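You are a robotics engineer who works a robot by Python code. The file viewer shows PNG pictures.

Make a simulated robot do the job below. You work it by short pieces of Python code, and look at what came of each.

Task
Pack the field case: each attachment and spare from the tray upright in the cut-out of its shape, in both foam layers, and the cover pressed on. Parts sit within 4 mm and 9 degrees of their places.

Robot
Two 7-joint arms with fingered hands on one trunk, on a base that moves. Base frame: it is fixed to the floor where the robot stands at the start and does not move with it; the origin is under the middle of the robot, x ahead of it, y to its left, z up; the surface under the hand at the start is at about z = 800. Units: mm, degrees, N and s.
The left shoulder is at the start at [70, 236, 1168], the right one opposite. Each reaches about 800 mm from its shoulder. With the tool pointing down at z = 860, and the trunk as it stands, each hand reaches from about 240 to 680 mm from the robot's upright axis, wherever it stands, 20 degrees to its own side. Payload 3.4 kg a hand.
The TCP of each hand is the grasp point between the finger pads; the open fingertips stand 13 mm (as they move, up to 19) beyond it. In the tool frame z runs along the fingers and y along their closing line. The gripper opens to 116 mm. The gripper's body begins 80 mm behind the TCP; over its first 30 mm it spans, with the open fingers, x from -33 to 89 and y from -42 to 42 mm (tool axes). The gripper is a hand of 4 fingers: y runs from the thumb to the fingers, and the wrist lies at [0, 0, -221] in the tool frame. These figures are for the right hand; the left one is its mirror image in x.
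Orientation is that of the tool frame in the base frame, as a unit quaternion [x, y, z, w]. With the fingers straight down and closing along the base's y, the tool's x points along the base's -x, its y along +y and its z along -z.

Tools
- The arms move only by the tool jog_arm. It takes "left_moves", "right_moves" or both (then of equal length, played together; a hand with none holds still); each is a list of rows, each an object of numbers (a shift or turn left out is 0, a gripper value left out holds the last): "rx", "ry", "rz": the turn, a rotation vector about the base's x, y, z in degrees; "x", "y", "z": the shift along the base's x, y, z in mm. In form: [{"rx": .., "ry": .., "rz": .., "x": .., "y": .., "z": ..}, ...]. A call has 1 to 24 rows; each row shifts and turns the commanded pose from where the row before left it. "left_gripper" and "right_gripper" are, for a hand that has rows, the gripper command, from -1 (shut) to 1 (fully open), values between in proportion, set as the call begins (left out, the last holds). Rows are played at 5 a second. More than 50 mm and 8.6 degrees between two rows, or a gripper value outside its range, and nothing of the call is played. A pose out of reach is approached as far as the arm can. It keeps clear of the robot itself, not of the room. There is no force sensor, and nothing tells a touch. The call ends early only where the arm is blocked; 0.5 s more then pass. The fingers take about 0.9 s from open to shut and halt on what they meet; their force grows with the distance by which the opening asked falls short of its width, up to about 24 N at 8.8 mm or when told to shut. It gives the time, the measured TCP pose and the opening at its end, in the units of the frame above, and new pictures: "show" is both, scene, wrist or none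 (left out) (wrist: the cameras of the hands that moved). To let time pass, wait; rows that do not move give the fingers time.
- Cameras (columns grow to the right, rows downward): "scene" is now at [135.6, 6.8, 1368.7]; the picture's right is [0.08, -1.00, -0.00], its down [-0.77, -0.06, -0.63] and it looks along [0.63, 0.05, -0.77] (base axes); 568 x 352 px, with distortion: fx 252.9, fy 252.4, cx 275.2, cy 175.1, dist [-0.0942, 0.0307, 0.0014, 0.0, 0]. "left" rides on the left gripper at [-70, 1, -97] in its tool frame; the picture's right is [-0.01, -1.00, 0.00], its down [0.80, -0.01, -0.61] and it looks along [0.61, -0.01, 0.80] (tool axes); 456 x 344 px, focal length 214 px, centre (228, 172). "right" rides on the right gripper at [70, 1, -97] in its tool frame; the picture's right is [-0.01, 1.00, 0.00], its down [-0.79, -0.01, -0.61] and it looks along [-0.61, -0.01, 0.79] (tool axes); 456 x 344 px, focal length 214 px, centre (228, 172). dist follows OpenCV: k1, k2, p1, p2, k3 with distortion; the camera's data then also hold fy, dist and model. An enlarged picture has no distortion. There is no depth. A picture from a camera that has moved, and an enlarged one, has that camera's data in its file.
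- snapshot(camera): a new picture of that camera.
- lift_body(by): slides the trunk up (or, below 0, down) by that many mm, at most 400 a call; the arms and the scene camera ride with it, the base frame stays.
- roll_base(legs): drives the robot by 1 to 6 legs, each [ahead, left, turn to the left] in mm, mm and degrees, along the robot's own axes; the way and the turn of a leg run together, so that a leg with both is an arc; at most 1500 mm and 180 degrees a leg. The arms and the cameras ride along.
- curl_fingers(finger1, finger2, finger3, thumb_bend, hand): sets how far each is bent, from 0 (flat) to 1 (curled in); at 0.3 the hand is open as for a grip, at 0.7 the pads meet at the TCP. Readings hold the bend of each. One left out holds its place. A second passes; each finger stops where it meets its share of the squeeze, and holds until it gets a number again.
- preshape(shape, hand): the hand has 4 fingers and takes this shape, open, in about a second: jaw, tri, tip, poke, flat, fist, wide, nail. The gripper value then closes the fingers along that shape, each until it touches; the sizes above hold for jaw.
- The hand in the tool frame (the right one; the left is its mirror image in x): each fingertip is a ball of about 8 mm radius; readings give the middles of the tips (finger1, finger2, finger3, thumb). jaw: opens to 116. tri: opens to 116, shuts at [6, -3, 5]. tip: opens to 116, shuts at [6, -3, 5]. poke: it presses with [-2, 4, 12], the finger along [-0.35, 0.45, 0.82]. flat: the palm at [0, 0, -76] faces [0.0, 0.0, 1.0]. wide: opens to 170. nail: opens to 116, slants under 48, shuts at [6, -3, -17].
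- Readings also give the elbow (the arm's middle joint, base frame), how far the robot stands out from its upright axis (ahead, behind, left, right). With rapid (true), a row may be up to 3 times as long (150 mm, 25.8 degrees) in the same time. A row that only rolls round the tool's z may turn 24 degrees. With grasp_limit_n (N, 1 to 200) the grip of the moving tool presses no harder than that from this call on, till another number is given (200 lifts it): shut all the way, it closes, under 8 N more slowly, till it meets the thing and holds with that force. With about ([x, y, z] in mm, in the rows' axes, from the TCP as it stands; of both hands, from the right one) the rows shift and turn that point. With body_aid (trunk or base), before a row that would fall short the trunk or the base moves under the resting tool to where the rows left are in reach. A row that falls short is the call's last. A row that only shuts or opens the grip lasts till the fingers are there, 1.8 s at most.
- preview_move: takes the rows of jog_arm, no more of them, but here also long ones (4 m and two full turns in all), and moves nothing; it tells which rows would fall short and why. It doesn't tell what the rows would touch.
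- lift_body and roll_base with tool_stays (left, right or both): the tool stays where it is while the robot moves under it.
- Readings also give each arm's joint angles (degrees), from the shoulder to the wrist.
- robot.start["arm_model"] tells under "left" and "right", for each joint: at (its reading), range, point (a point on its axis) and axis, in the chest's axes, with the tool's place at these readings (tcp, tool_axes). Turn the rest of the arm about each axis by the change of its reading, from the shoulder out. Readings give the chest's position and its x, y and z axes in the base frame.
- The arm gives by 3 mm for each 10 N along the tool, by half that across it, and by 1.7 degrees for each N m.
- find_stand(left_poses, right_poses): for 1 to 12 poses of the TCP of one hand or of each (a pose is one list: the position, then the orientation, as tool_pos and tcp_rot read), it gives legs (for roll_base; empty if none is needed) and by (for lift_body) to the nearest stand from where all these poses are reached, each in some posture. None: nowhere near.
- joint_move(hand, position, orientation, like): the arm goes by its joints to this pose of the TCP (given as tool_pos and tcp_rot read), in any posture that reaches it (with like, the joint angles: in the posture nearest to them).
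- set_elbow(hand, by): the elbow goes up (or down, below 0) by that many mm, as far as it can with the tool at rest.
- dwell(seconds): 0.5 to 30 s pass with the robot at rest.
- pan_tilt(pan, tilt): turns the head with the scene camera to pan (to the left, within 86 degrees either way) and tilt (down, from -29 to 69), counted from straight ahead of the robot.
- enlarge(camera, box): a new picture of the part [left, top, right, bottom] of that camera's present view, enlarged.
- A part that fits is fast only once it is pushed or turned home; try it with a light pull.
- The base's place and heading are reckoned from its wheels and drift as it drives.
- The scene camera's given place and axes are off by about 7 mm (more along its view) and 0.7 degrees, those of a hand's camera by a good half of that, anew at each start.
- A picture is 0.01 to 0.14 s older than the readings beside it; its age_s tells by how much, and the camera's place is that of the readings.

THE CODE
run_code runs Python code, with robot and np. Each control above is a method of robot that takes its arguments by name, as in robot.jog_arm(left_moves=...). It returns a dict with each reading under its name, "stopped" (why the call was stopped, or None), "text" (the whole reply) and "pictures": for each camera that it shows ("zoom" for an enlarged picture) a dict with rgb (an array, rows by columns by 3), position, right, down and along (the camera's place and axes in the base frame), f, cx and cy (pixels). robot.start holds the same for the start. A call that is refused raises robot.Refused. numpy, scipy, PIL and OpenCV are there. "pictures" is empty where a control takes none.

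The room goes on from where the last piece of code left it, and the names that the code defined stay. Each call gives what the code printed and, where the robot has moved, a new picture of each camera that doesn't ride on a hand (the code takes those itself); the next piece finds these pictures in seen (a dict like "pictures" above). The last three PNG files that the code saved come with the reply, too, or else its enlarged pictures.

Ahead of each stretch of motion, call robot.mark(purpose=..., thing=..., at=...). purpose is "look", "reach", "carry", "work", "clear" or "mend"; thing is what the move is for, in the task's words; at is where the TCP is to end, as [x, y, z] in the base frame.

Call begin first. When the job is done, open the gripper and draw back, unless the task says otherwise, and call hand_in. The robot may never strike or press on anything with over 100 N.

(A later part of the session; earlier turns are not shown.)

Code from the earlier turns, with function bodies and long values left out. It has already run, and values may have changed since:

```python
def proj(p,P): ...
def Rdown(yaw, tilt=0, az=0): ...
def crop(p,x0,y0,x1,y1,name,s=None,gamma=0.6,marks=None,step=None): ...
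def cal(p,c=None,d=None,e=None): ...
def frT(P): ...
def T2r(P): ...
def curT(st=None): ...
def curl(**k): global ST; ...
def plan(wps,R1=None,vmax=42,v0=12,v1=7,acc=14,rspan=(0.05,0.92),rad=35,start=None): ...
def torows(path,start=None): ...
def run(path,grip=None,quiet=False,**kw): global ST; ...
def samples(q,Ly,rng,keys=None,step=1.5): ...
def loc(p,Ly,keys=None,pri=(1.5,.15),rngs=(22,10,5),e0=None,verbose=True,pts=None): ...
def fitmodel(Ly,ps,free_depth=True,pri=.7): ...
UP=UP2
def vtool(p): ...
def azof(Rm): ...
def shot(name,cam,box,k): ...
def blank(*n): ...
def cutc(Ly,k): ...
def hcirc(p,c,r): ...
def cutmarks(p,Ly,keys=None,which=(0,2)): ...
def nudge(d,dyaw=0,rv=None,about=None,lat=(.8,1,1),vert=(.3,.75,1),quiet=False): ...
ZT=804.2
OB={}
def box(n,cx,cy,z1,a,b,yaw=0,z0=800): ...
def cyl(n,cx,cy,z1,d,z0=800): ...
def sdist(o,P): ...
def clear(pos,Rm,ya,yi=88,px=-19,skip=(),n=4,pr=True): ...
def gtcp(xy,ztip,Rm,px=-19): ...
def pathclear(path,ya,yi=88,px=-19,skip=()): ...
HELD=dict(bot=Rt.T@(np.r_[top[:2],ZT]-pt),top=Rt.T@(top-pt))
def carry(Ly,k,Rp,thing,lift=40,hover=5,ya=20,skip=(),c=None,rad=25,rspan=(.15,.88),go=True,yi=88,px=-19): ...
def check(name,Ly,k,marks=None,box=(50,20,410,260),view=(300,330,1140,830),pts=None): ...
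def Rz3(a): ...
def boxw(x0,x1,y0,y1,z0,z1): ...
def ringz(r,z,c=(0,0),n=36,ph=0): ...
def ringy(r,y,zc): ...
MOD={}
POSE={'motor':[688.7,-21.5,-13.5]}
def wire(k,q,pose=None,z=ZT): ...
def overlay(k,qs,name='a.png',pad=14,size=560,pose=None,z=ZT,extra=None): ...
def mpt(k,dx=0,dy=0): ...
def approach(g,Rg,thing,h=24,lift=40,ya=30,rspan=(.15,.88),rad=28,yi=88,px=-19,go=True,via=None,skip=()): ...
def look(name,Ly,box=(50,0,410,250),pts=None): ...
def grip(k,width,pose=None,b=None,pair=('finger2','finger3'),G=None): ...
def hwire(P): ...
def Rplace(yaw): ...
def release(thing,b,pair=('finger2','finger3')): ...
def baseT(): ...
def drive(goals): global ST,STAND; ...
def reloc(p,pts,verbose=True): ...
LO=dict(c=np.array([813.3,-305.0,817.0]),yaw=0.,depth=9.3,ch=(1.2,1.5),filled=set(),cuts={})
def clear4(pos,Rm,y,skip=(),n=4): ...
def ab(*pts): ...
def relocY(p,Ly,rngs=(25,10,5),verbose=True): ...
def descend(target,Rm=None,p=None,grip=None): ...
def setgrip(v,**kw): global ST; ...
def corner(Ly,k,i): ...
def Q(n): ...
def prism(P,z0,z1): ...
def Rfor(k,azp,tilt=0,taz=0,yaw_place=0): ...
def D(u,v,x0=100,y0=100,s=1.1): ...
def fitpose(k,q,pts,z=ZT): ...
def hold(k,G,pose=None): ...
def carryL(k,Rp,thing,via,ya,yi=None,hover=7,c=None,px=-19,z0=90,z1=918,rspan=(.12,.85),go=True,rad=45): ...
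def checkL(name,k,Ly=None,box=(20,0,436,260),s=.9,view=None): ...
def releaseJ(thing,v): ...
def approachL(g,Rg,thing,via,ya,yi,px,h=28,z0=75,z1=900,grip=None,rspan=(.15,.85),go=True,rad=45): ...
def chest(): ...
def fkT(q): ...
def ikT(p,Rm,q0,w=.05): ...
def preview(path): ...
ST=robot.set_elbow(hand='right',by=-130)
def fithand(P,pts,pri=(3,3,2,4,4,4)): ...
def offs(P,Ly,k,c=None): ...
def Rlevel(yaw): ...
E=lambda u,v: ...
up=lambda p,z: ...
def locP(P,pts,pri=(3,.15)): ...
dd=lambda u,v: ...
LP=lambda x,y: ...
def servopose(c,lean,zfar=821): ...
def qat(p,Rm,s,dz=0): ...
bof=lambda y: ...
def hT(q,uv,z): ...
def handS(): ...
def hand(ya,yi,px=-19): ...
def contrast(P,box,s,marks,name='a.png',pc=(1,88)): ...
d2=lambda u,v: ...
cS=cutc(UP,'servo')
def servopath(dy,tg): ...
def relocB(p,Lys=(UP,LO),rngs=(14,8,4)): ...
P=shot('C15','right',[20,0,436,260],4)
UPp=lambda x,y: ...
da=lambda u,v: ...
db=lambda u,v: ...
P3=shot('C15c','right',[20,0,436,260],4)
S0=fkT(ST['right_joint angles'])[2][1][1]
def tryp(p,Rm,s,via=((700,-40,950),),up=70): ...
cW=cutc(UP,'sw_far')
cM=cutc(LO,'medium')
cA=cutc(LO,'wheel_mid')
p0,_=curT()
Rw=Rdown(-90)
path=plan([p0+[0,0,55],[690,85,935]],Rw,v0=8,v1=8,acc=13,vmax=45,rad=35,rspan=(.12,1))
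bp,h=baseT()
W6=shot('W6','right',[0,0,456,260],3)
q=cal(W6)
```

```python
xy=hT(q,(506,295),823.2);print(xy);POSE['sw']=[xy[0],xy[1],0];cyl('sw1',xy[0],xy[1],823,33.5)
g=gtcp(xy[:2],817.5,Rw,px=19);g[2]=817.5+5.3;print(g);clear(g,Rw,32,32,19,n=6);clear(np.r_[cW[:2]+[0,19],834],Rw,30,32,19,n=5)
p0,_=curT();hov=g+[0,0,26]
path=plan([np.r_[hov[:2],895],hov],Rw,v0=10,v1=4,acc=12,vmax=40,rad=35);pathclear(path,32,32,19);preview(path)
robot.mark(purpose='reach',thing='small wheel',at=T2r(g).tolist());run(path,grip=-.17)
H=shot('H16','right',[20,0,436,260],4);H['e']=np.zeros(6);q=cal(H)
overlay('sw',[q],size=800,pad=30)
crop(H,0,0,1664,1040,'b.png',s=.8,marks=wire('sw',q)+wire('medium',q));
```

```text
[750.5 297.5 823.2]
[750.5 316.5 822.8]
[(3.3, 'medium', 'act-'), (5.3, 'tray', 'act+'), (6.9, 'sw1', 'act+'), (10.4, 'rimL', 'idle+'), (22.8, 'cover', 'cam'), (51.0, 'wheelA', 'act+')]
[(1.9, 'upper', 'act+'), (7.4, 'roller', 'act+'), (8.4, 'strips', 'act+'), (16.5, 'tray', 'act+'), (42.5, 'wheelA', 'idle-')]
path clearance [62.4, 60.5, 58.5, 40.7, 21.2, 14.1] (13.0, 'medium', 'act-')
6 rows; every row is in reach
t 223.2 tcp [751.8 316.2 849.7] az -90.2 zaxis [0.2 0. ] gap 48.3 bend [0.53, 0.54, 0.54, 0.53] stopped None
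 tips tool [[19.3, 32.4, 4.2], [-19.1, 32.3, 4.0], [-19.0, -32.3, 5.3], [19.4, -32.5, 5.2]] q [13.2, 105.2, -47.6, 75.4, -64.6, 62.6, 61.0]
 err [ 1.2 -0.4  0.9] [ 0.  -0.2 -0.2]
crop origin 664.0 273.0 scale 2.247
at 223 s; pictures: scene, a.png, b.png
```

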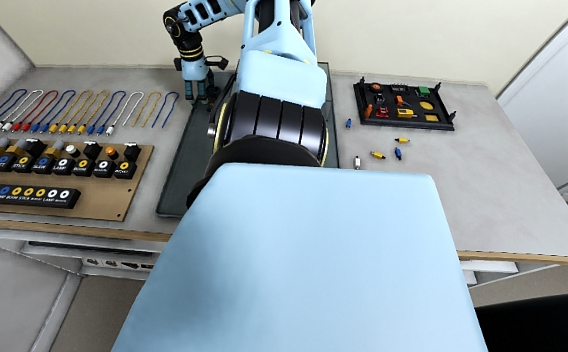

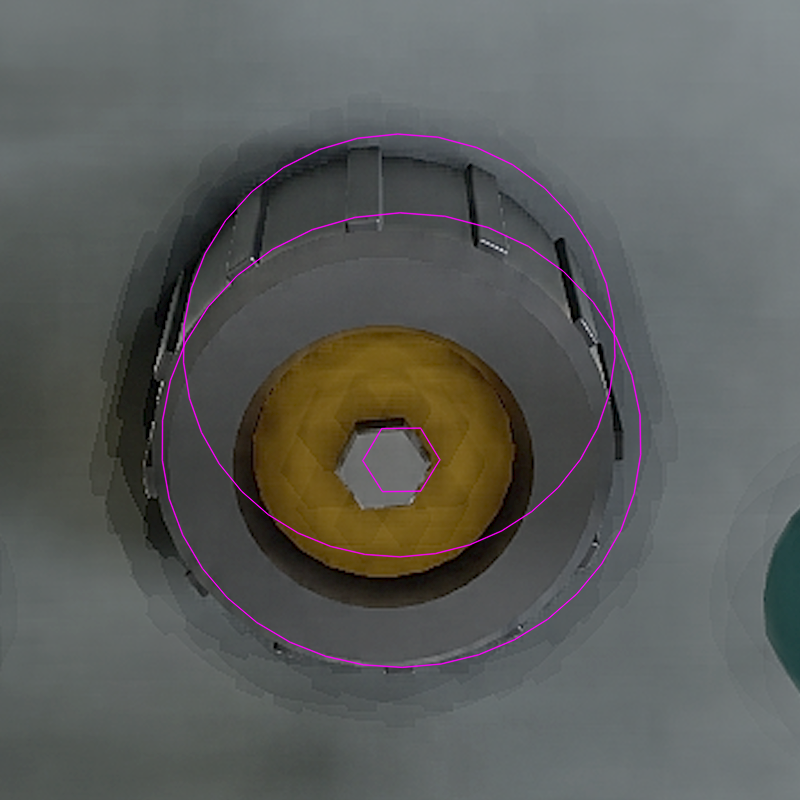

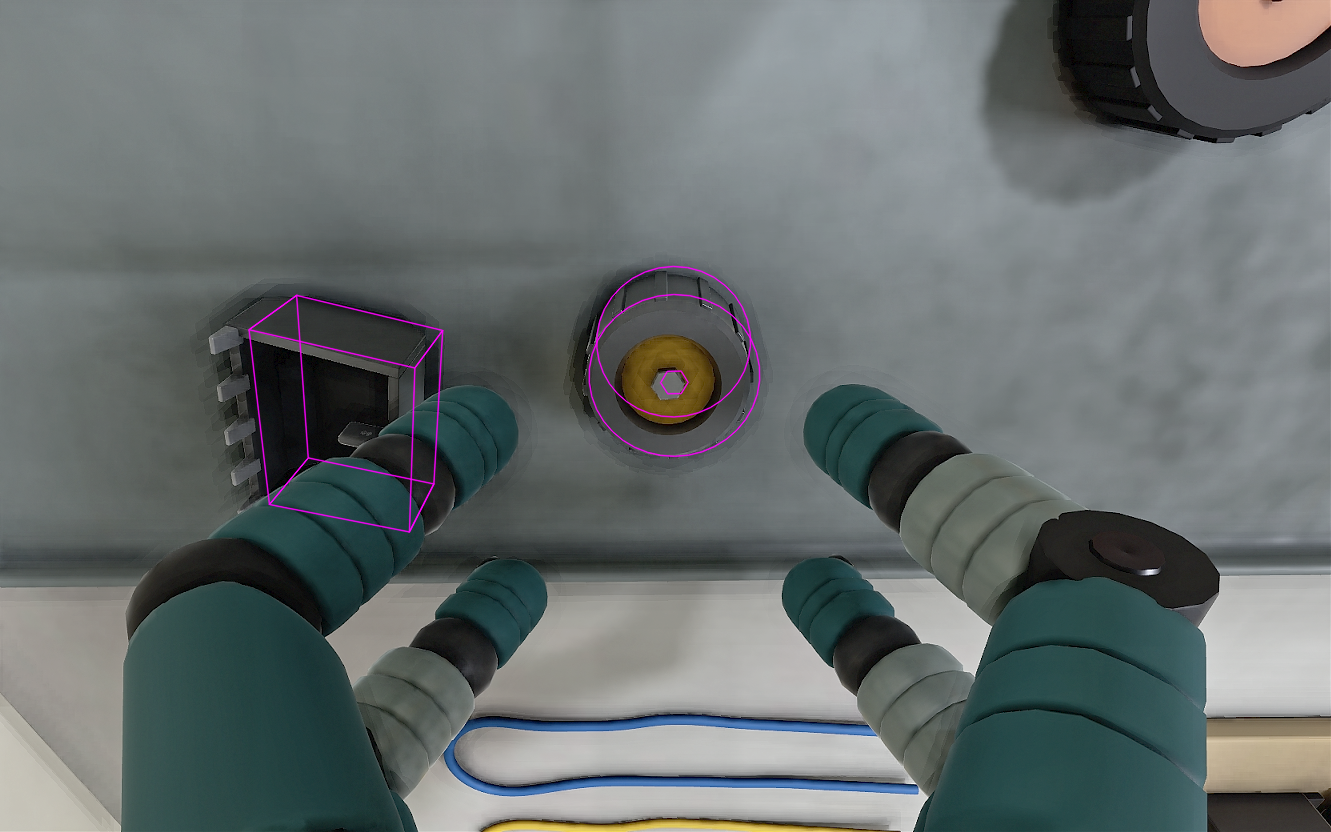

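```python
xy=hT(q,D(384,466,664,273,2.247),823.2);print(xy);POSE['sw']=[xy[0],xy[1],0];cyl('sw1',xy[0],xy[1],823,33.5)
g=np.r_[xy[:2]+[-.5,19.2],822.8]
descend(g,Rw,H)
G=shot('G16','right',[20,0,436,260],4);G['e']=np.zeros(6);qg=cal(G)
overlay('sw',[qg],size=800,pad=60)
pt,Rt=vtool(G);print(pt,'tips',(pt+np.array(ST['right_fingertips'])@Rt.T)[[0,3]])
```

```text
[751.7 298.  823.2]
shift [ -1.1   1.5 -26.4] turn [0.  0.  0.2]
t 224.3 tcp [750.3 316.5 823.7] az -89.5 zaxis [0.1 0.1] gap 48.3 bend [0.53, 0.54, 0.54, 0.53] stopped None
 tips tool [[19.3, 32.4, 4.2], [-19.1, 32.3, 4.0], [-19.0, -32.3, 5.3], [19.4, -32.5, 5.2]] q [11.9, 101.7, -47.3, 73.7, -66.5, 60.7, 60.9]
 err [-0.3 -1.2  0.4] [0.1 0.1 0.5]
crop origin 595.0 286.0 scale 1.728
[751.  316.7 823.4] tips [[718.8 297.1 819.1]
 [783.7 297.5 818.3]]
at 224 s; pictures: scene, a.png
```

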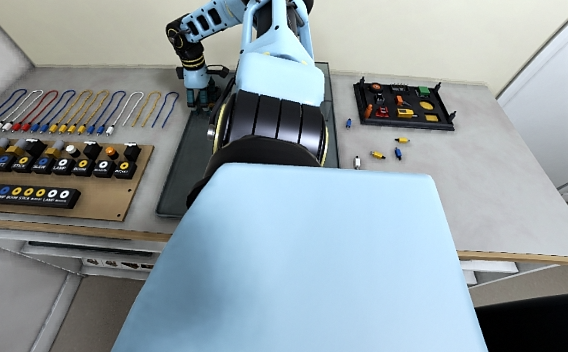

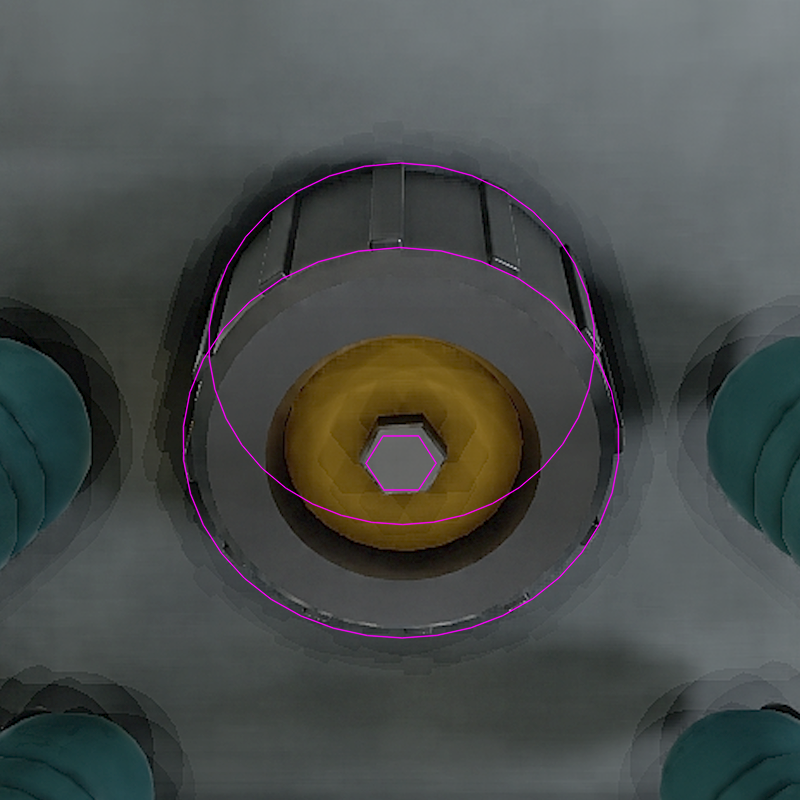

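```python
curl(finger1=.72,thumb_bend=.63)
t=np.array(ST['right_fingertips']);print('gap',t[0,1]-t[3,1]-16);TIPS=t
POSE['sw'][1]-=.3;hold('sw',G);HELD['bot'][1]=(t[0,1]+t[3,1])/2
G2=shot('G16b','right',[20,0,436,260],4)
crop(G2,500,280,1200,780,'a.png',s=1.6,marks=hwire(G2));
del OB['sw1']
Rp=Rplace(0);tgt=cW+[0,0,6]-Rp@HELD['bot'];p0,_=curT()
path=plan([p0+[-3,0,55],np.r_[tgt[:2],880],tgt],Rp,v0=7,v1=4,acc=13,vmax=47,rad=32);pathclear(path,None);preview(path+[(tgt-[0,0,11],Rp)])
pts=np.array([p+Rm@HELD['bot'] for p,Rm in path]);print('part clearance',[round(min(sdist(o,pts[i:i+1])[0] for n,o in OB.items())) for i in range(len(pts))])
```

```text
t 225.5 tcp [750.4 316.3 824.2] az -89.5 zaxis [0.1 0.1] gap 30.1 bend [0.56, 0.54, 0.54, 0.63] stopped None
 tips tool [[18.8, 28.2, 7.3], [-19.1, 32.3, 4.0], [-19.0, -32.3, 5.3], [17.8, -16.7, 3.6]] q [11.9, 101.7, -47.3, 73.6, -66.6, 60.8, 60.9]
gap 28.9
held [19.  -0.5 19.2]
path clearance [8.4, 19.6, 35.3, 41.8, 22.6, 39.7, 42.2, 38.3, 22.2, 12.2] (10.3, 'upper', 'th')
11 rows; every row is in reach
part clearance [8, 27, 53, 42, 35, 46, 41, 26, 10, 6]
at 226 s; pictures: scene, a.png
```

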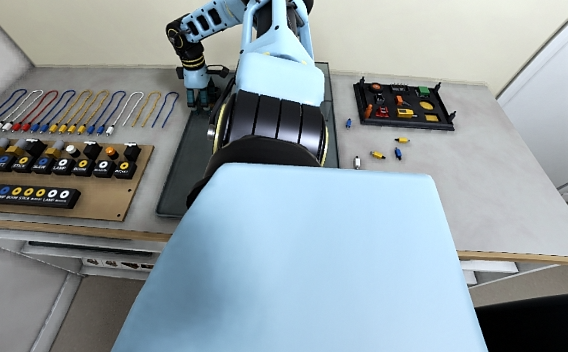

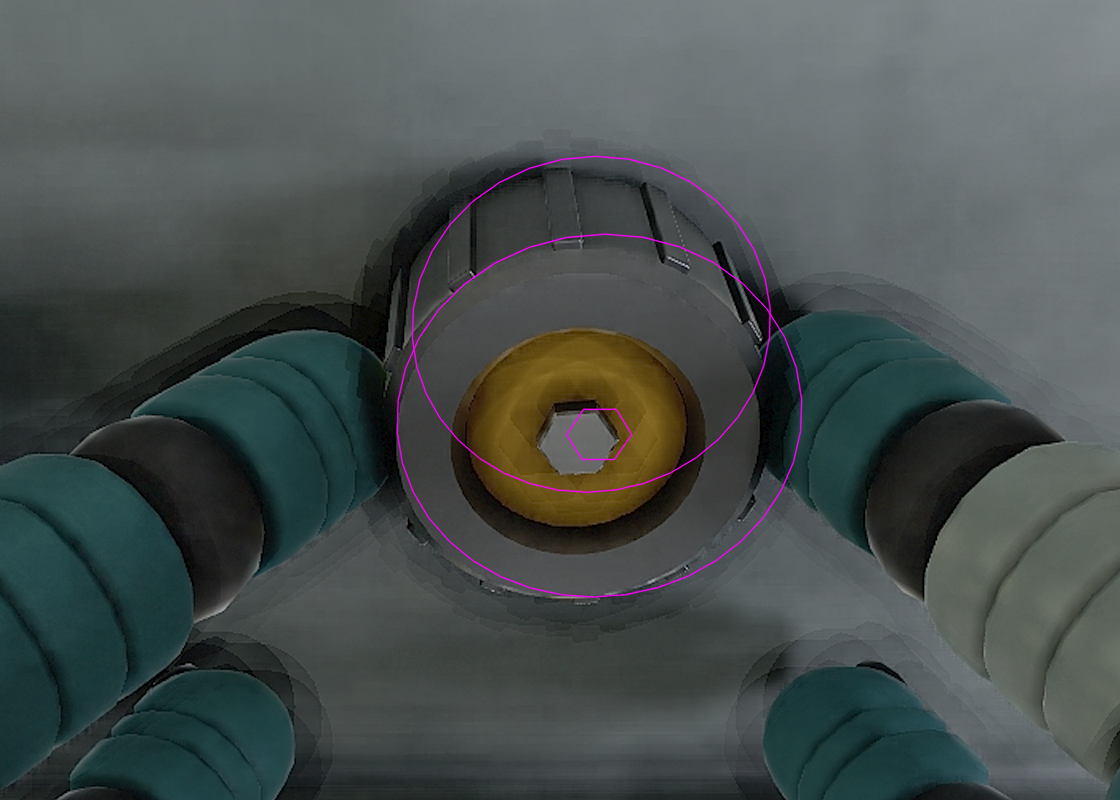

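```python
HELD['bot']=np.array([18.4,3.9,19.2])
tgt=cW+[0,0,6.5]-Rp@HELD['bot'];p0,_=curT()
path=plan([p0+[-3,0,58],np.r_[tgt[:2],882],tgt],Rp,v0=7,v1=4,acc=13,vmax=47,rad=32);pathclear(path,None);preview(path+[(tgt-[0,0,11],Rp)])
robot.mark(purpose='carry',thing='small wheel',at=T2r(tgt-[0,0,11]).tolist());run(path)
P=shot('C16','right',[20,0,436,260],4);P['e']=np.zeros(6)
crop(P,300,0,1400,800,'a.png',s=1.2,gamma=.5,marks=cutmarks(P,UP,which=(0,))+hwire(P));offs(P,UP,'sw_far');print(UP['cuts']['sw_far'])
```

```text
path clearance [8.5, 19.7, 35.7, 42.6, 23.6, 42.1, 44.6, 39.7, 23.0, 12.7] (10.8, 'upper', 'th')
11 rows; every row is in reach
t 227.9 tcp [559.6 203.9 843.7] az -89.5 zaxis [0.2 0.1] gap 29.8 bend [0.55, 0.54, 0.54, 0.63] stopped None
 tips tool [[19.1, 29.1, 6.8], [-19.1, 32.3, 4.0], [-19.0, -32.3, 5.3], [18.5, -16.3, 2.7]] q [13.8, 137.4, -67.7, 134.8, -73.4, 29.3, 89.0]
 err [-0.8  1.1 -0.8] [ 0.1 -0.1  0.1]
bottom - cut [-0.6  0.4  5.1] yaw -0.0 part tilt [-0.1 -0. ] tips above foam [ 9.4 12.2 11.1 13.6]
[[58.2 99.5]
 [68.  96.8]
 [75.1 89.7]
 [77.7 79.9]
 [75.1 70.1]
 [68.  62.9]
 [58.2 60.2]
 [48.4 62.9]
 [41.3 70.1]
 [38.6 79.9]
 [41.3 89.7]
 [48.4 96.8]]
at 228 s; pictures: scene, a.png
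```

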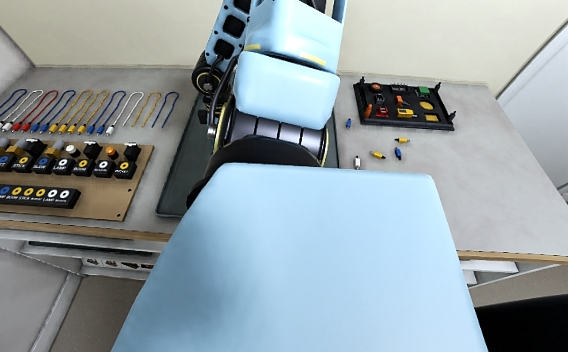

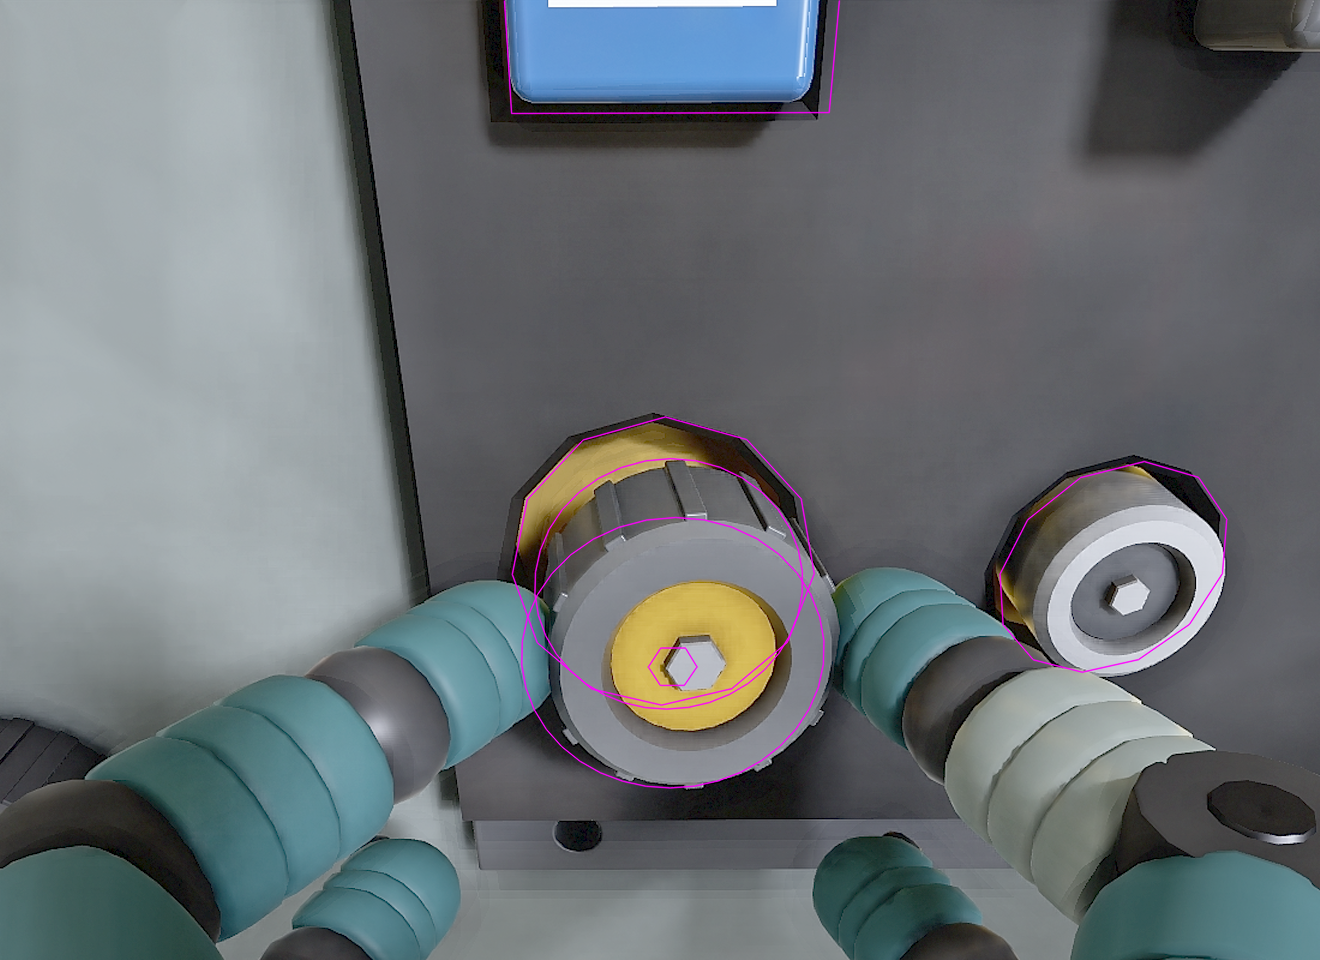

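```python
da=lambda u,v:D(u,v,300,0,1.2)
locP(P,[(UPp(74.4,31.2),da(491,122)),(UPp(41.7,31.2),da(818,119)),(UPp(58.2,60.0),da(653,412)),(UPp(68.1,62.7),da(569,436)),(UPp(75.3,70),da(511,498)),(UPp(48.3,62.7),da(738,434))])
HELD['bot']=np.array([18.5,6.1,19.2])
b=offs(P,UP,'sw_far')
crop(P,650,300,1100,720,'a.png',s=2.4,gamma=.5,marks=cutmarks(P,UP,which=(0,))+hwire(P));
```

```text
e [ 1.5  0.3 -0.7 -0.  -0.   0. ] res [ 2.3 -2.6 -1.1 -1.  -0.8  1.3  0.3  0.9  2.5 -0.5 -2.9  2.2]
vision tcp [558.4 203.1 843.9] az -89.6
bottom - cut [-4.2  0.2  5.8] yaw -0.0 part tilt [-0.1 -0. ] tips above foam [10.2 13.  11.9 14.4]
at 228 s; pictures: a.png
```

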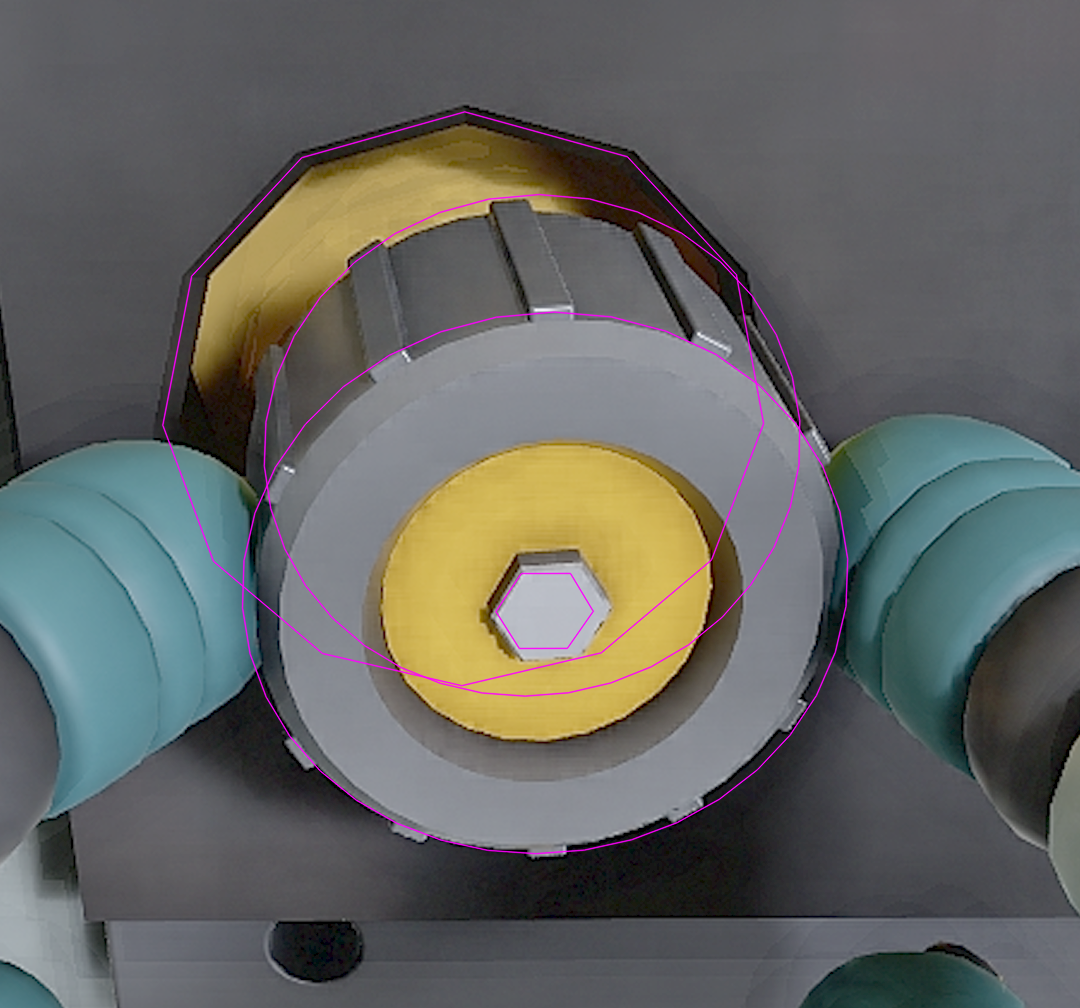

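```python
d2=lambda u,v:D(u,v,650,300,2.4)
lug=lambda a,z:(17*np.cos(np.radians(a)),17*np.sin(np.radians(a)),z)
b0,R0h=HELD['bot'].copy(),HELD['R'].copy()
fithand(P,[(lug(-90,1),d2(510,201)),(lug(-90,17),d2(553,312)),(lug(90,17),d2(546,854)),((0,0,19),d2(550,611)),(lug(-60,1),d2(362,252)),(lug(-60,17),d2(388,364)),(lug(-120,1),d2(645,227)),(lug(-120,17),d2(712,343)),(lug(60,17),d2(408,832)),(lug(120,17),d2(688,810))],pri=(3,3,1,10,10,10))
b=offs(P,UP,'sw_far');print(HELD['bot'])
crop(P,650,300,1100,720,'a.png',s=2.4,gamma=.5,marks=cutmarks(P,UP,which=(0,))+hwire(P));
```

```text
in hand [-0.3  0.1 -0.6  6.5  0.9 -1.4] res [-1.  1. -1. -1.  0. -2.  2.  4. -1.  0. -0. -0.  3.  2.  0. -1. -0. -1. -1. -2.]
bottom - cut [-2.6  0.2  6.5] yaw 1.5 part tilt [-6.6  0.7] tips above foam [10.2 13.  11.9 14.4]
[18.5  4.5 18.5]
at 228 s; pictures: a.png
```

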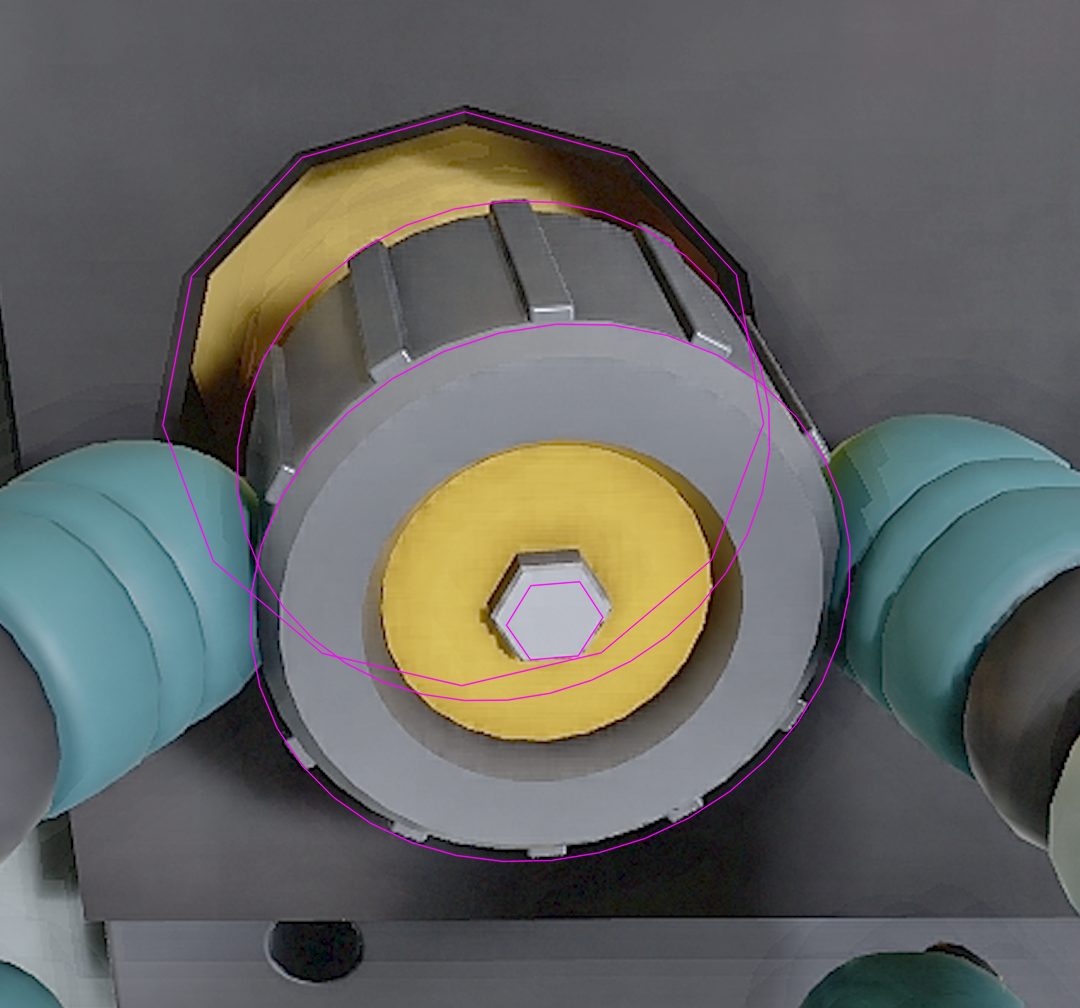

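```python
p0,R0=curT()
nudge([2.7,-.2,-10.6],rv=np.radians([0,5.7,0]),about=R0@HELD['bot'],lat=(.55,1,1,1),vert=(.1,.35,.75,1))
P2=shot('C16b','right',[20,0,436,260],4);P2['e']=P['e'].copy();offs(P2,UP,'sw_far')
crop(P2,550,300,1200,760,'a.png',s=2,gamma=.5,marks=cutmarks(P2,UP,which=(0,))+hwire(P2));
```

```text
t 229.0 tcp [562.9 202.4 832.6] az -89.7 zaxis [-5.6 -0.1] gap 29.7 bend [0.55, 0.54, 0.54, 0.63] stopped None
 tips tool [[19.1, 29.1, 6.8], [-19.1, 32.3, 4.0], [-19.0, -32.3, 5.3], [18.5, -16.3, 2.7]] q [19.4, 132.7, -72.4, 128.8, -64.5, 34.0, 76.7]
 err [-1.2 -1.3  0. ] [-0.2  0.1 -0.2]
bottom - cut [-0.6 -0.2 -3.3] yaw 1.4 part tilt [-0.9  0.9] tips above foam [ 2.7  5.8 -1.7  2.4]
at 229 s; pictures: scene, a.png
```

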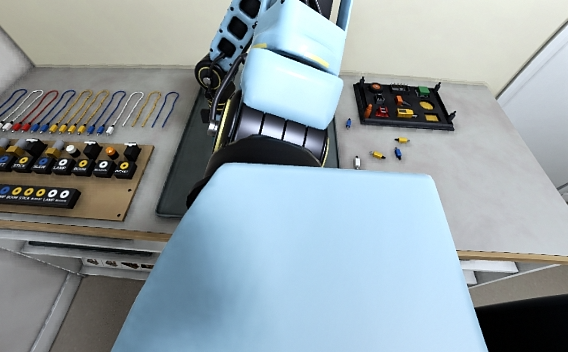

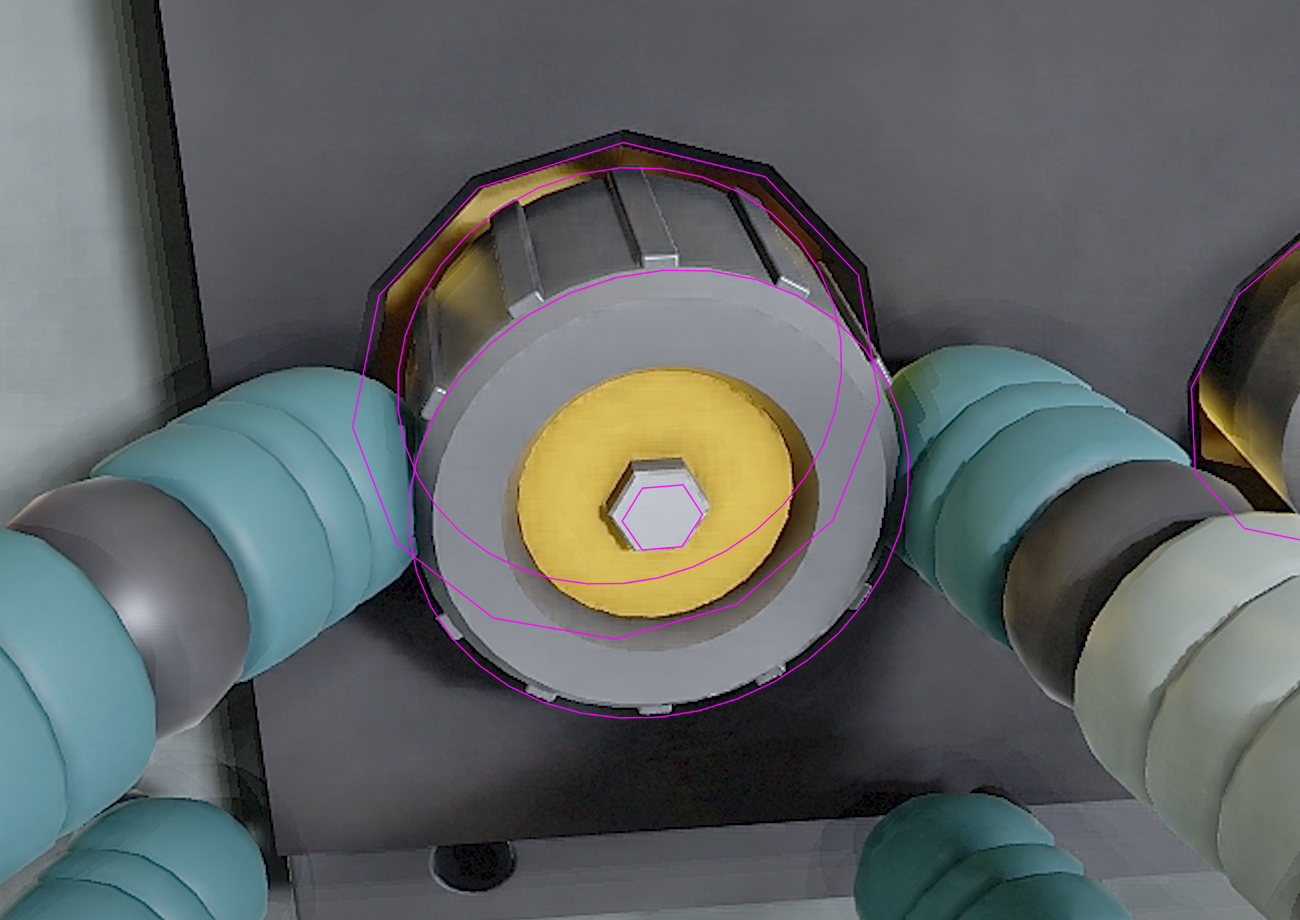

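```python
robot.mark(purpose='clear',thing='small wheel',at=ST['right_tool_pos'])
curl(finger1=bof(36),thumb_bend=bof(23.5))
P3=shot('C16c','right',[20,0,436,260],4);P3['e']=P['e'].copy();q=cal(P3,e=P3['e'])
crop(P3,550,300,1200,760,'a.png',s=2,gamma=.5,marks=wire('sw',q,[cW[0],cW[1],0],z=UP['c'][2]-UP['depth'])+cutmarks(P3,UP,which=(0,)));
```

```text
t 230.4 tcp [562.8 202.3 833.1] az -89.7 zaxis [-5.4 -0.1] gap 43.9 bend [0.5, 0.54, 0.54, 0.61] stopped None
 tips tool [[19.0, 37.5, 5.0], [-19.1, 32.3, 4.0], [-19.0, -32.3, 5.3], [18.9, -21.6, 5.1]] q [19.3, 132.8, -72.3, 128.8, -64.6, 34.0, 76.8]
at 230 s; pictures: scene, a.png
```

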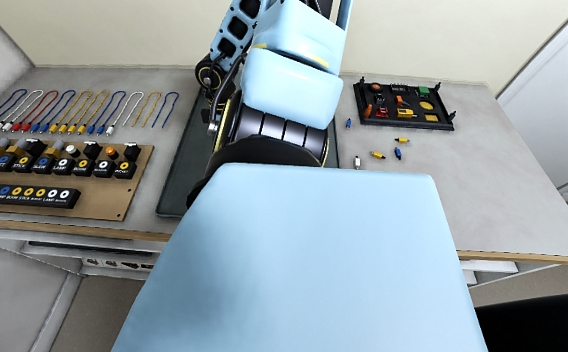

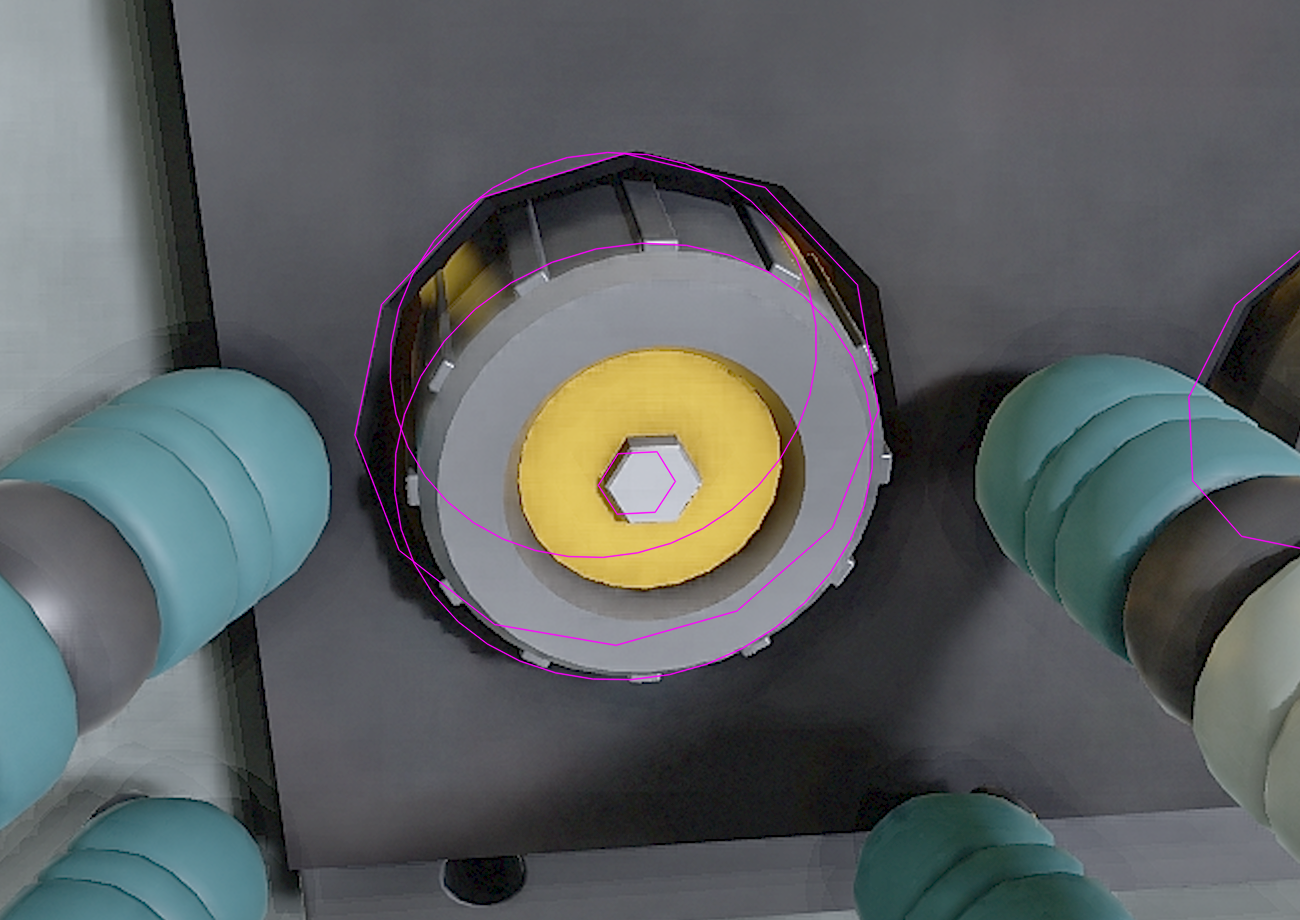

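```python
UP['filled'].add('sw_far');cyl('sw_far',cW[0],cW[1],829,33.5)
print(OB['case'],OB['postFR'],OB['pinFR'])
MOD['medium']=boxw(-15.5,15.5,-20.5,20.5,0,20.5);POSE['medium']=[822.3,309,-15];box('medium',822.3,309,825,31,41,-15)
Rg=Rfor('medium',-180,4,180);g=gtcp(mpt('medium',6.5,0),819.0,Rg);print(g);clear(g,Rg,35.5,35.5,-19,n=5)
Rq=Rdown(-180,4,180);gp=gtcp(cM[:2]+[6.5,0],830.5,Rq)
clear(gp,Rq,33.5,35.5,-19,n=6)
p0,_=curT();hov=g+[0,0,27]
path=plan([p0+[0,0,50],[680,305,895],np.r_[hov[:2],890],hov],Rg,v0=8,v1=4,acc=13,vmax=47,rad=45,rspan=(.08,.85));pathclear(path,35.5,35.5,-19);preview(path+[(g,Rg)])
```

```text
('b', np.float64(811.0), np.float64(-304.4), 800, 821, 100.0, 150.0, 0) ('c', np.float64(741.4), np.float64(-432.7), 800, 847, 6.5, 0, 0) ('c', np.float64(741.4), np.float64(-432.7), 800, 859, 3.0, 0, 0)
[810.7 312.1 827. ]
[(5.1, 'rimL', 'idle+'), (6.7, 'medium', 'act+'), (8.2, 'tray', 'act+'), (19.5, 'cover', 'act-'), (87.6, 'rimB', 'act+')]
[(2.9, 'case', 'act+'), (4.5, 'postFR', 'idle-'), (5.0, 'pinFR', 'idle-'), (21.2, 'hammer', 'act+'), (54.3, 'ripper', 'act+'), (83.0, 'compactor', 'act+')]
path clearance [5.2, 8.0, 16.1, 29.8, 42.5, 44.1, 45.7, 46.7, 39.0, 34.8, 33.6, 34.8, 36.2, 35.1, 34.1, 33.2, 32.8, 30.9, 27.5, 23.3, 19.6] (16.1, 'sw_far', 'idle+')
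22 rows; every row is in reach
at 230 s; pictures: scene
```

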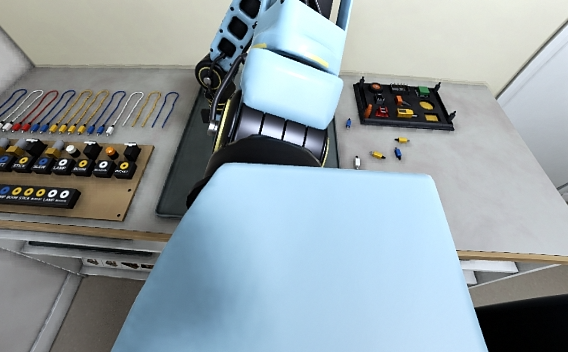

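```python
path=plan([p0+[0,0,50],[680,305,895],np.r_[hov[:2],890],hov],Rg,v0=8,v1=4,acc=13,vmax=38,rad=45,rspan=(.06,.93));pathclear(path,35.5,35.5,-19);preview(path+[(g,Rg)])
robot.mark(purpose='reach',thing='medium bucket',at=T2r(g).tolist());run(path,grip=-.05)
H=shot('H17','right',[20,0,436,260],4);H['e']=np.zeros(6);q=cal(H)
overlay('medium',[q],size=800,pad=20)
crop(H,0,0,1664,1040,'b.png',s=.8,marks=wire('medium',q)+[proj(q,frT(w)) for w in boxw(718,800,200,228.5,804.2,881)]);
```

```text
path clearance [5.4, 10.1, 23.2, 38.5, 43.7, 45.7, 45.7, 38.0, 35.1, 36.2, 34.2, 32.4, 35.1, 34.7, 32.5, 29.1, 25.2, 19.9] (18.9, 'medium', 'act+')
19 rows; every row is in reach
t 234.4 tcp [812.8 313.4 852.4] az 164.9 zaxis [-3.8  1. ] gap 55.8 bend [0.51, 0.51, 0.51, 0.51] stopped None
 tips tool [[19.2, 36.0, 4.4], [-18.6, 36.0, 4.1], [-18.7, -34.3, 4.9], [19.1, -36.4, 4.4]] q [-40.9, 104.5, -8.0, 44.5, -40.0, 69.3, 142.5]
 err [ 2.1  1.3 -1.6] [-0.1 -0.  -0.1]
crop origin 651.0 435.0 scale 2.346
at 234 s; pictures: scene, a.png, b.png
```

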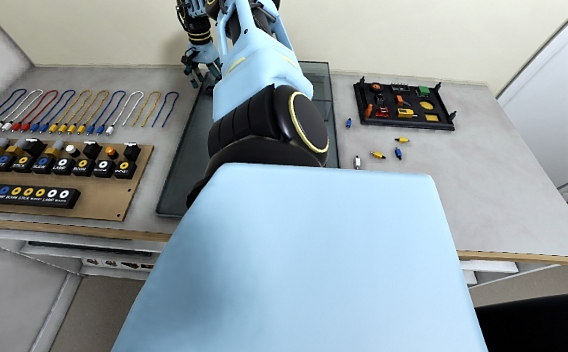

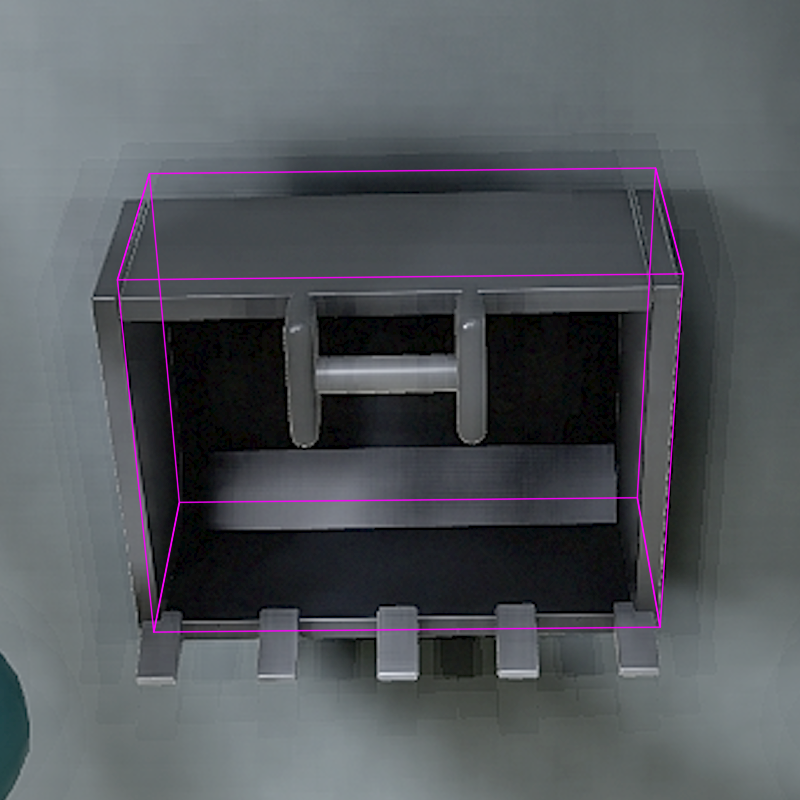

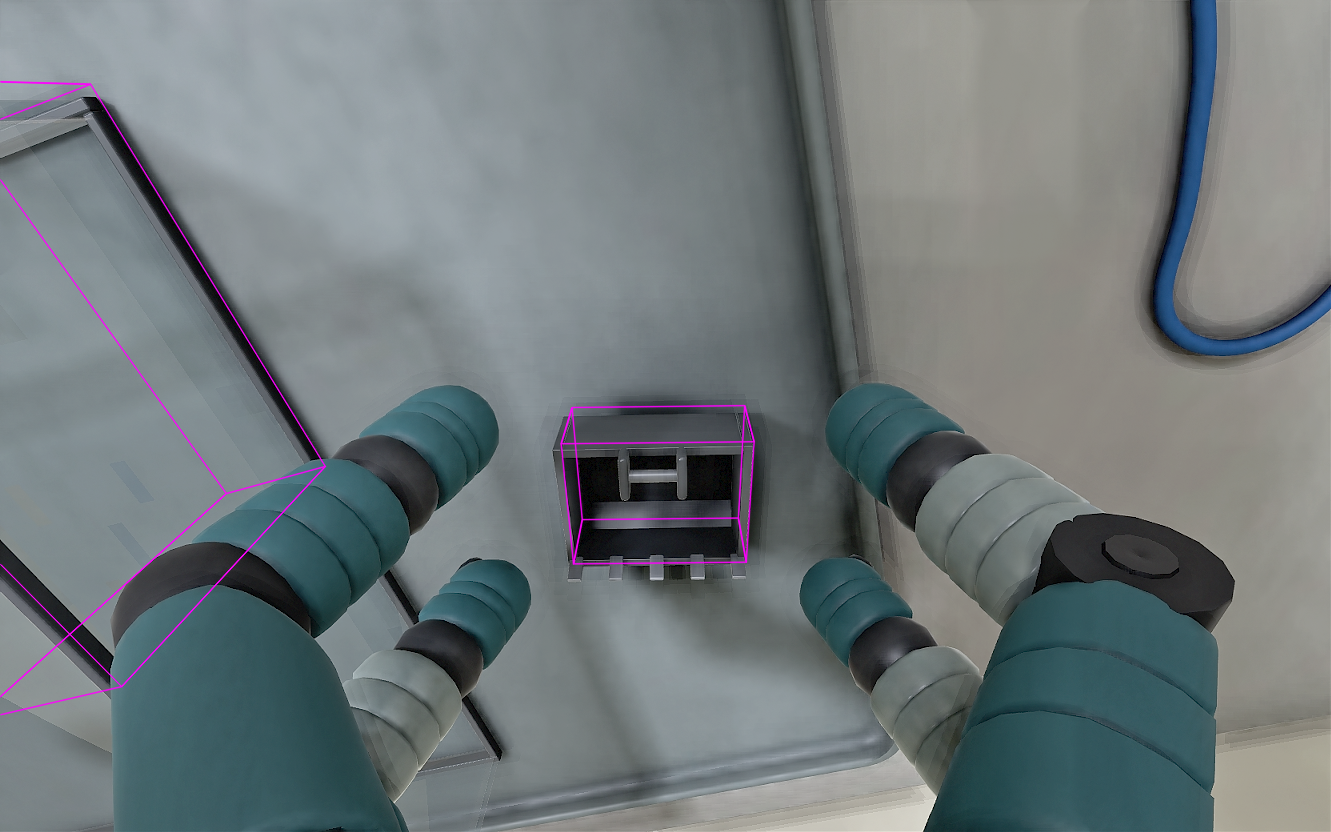

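```python
d2=lambda u,v:D(u,v,651,435,2.346)
q16=Q('H16');q6=Q('W6')
crop(q16,230,350,600,700,'a.png',s=2.4,gamma=.5);crop(q6,200,220,420,420,'b.png',s=4,gamma=.5);
for h in (20.5,22.5,24.5):
    Cm=np.array([hT(q,d2(*uv),ZT+h) for uv in ((93,298),(683,285),(660,630),(139,636))]);print(h,Cm.mean(0),np.linalg.norm(np.roll(Cm,-1,0)-Cm,axis=1),[round(np.degrees(np.arctan2(*(Cm[i]-Cm[j])[1::-1])),1) for i,j in((1,0),(2,3),(3,0),(2,1))])
```

```text
20.5 [822.9 308.1 824.7] [43.  30.4 42.3 30. ] [np.float64(75.7), np.float64(75.1), np.float64(-13.7), np.float64(-15.1)]
22.5 [821.8 308.4 826.7] [42.3 30.  41.6 29.5] [np.float64(75.7), np.float64(75.1), np.float64(-13.7), np.float64(-15.1)]
24.5 [820.7 308.8 828.7] [41.7 29.5 41.  29.1] [np.float64(75.7), np.float64(75.1), np.float64(-13.7), np.float64(-15.1)]
at 234 s; pictures: a.png, b.png
```

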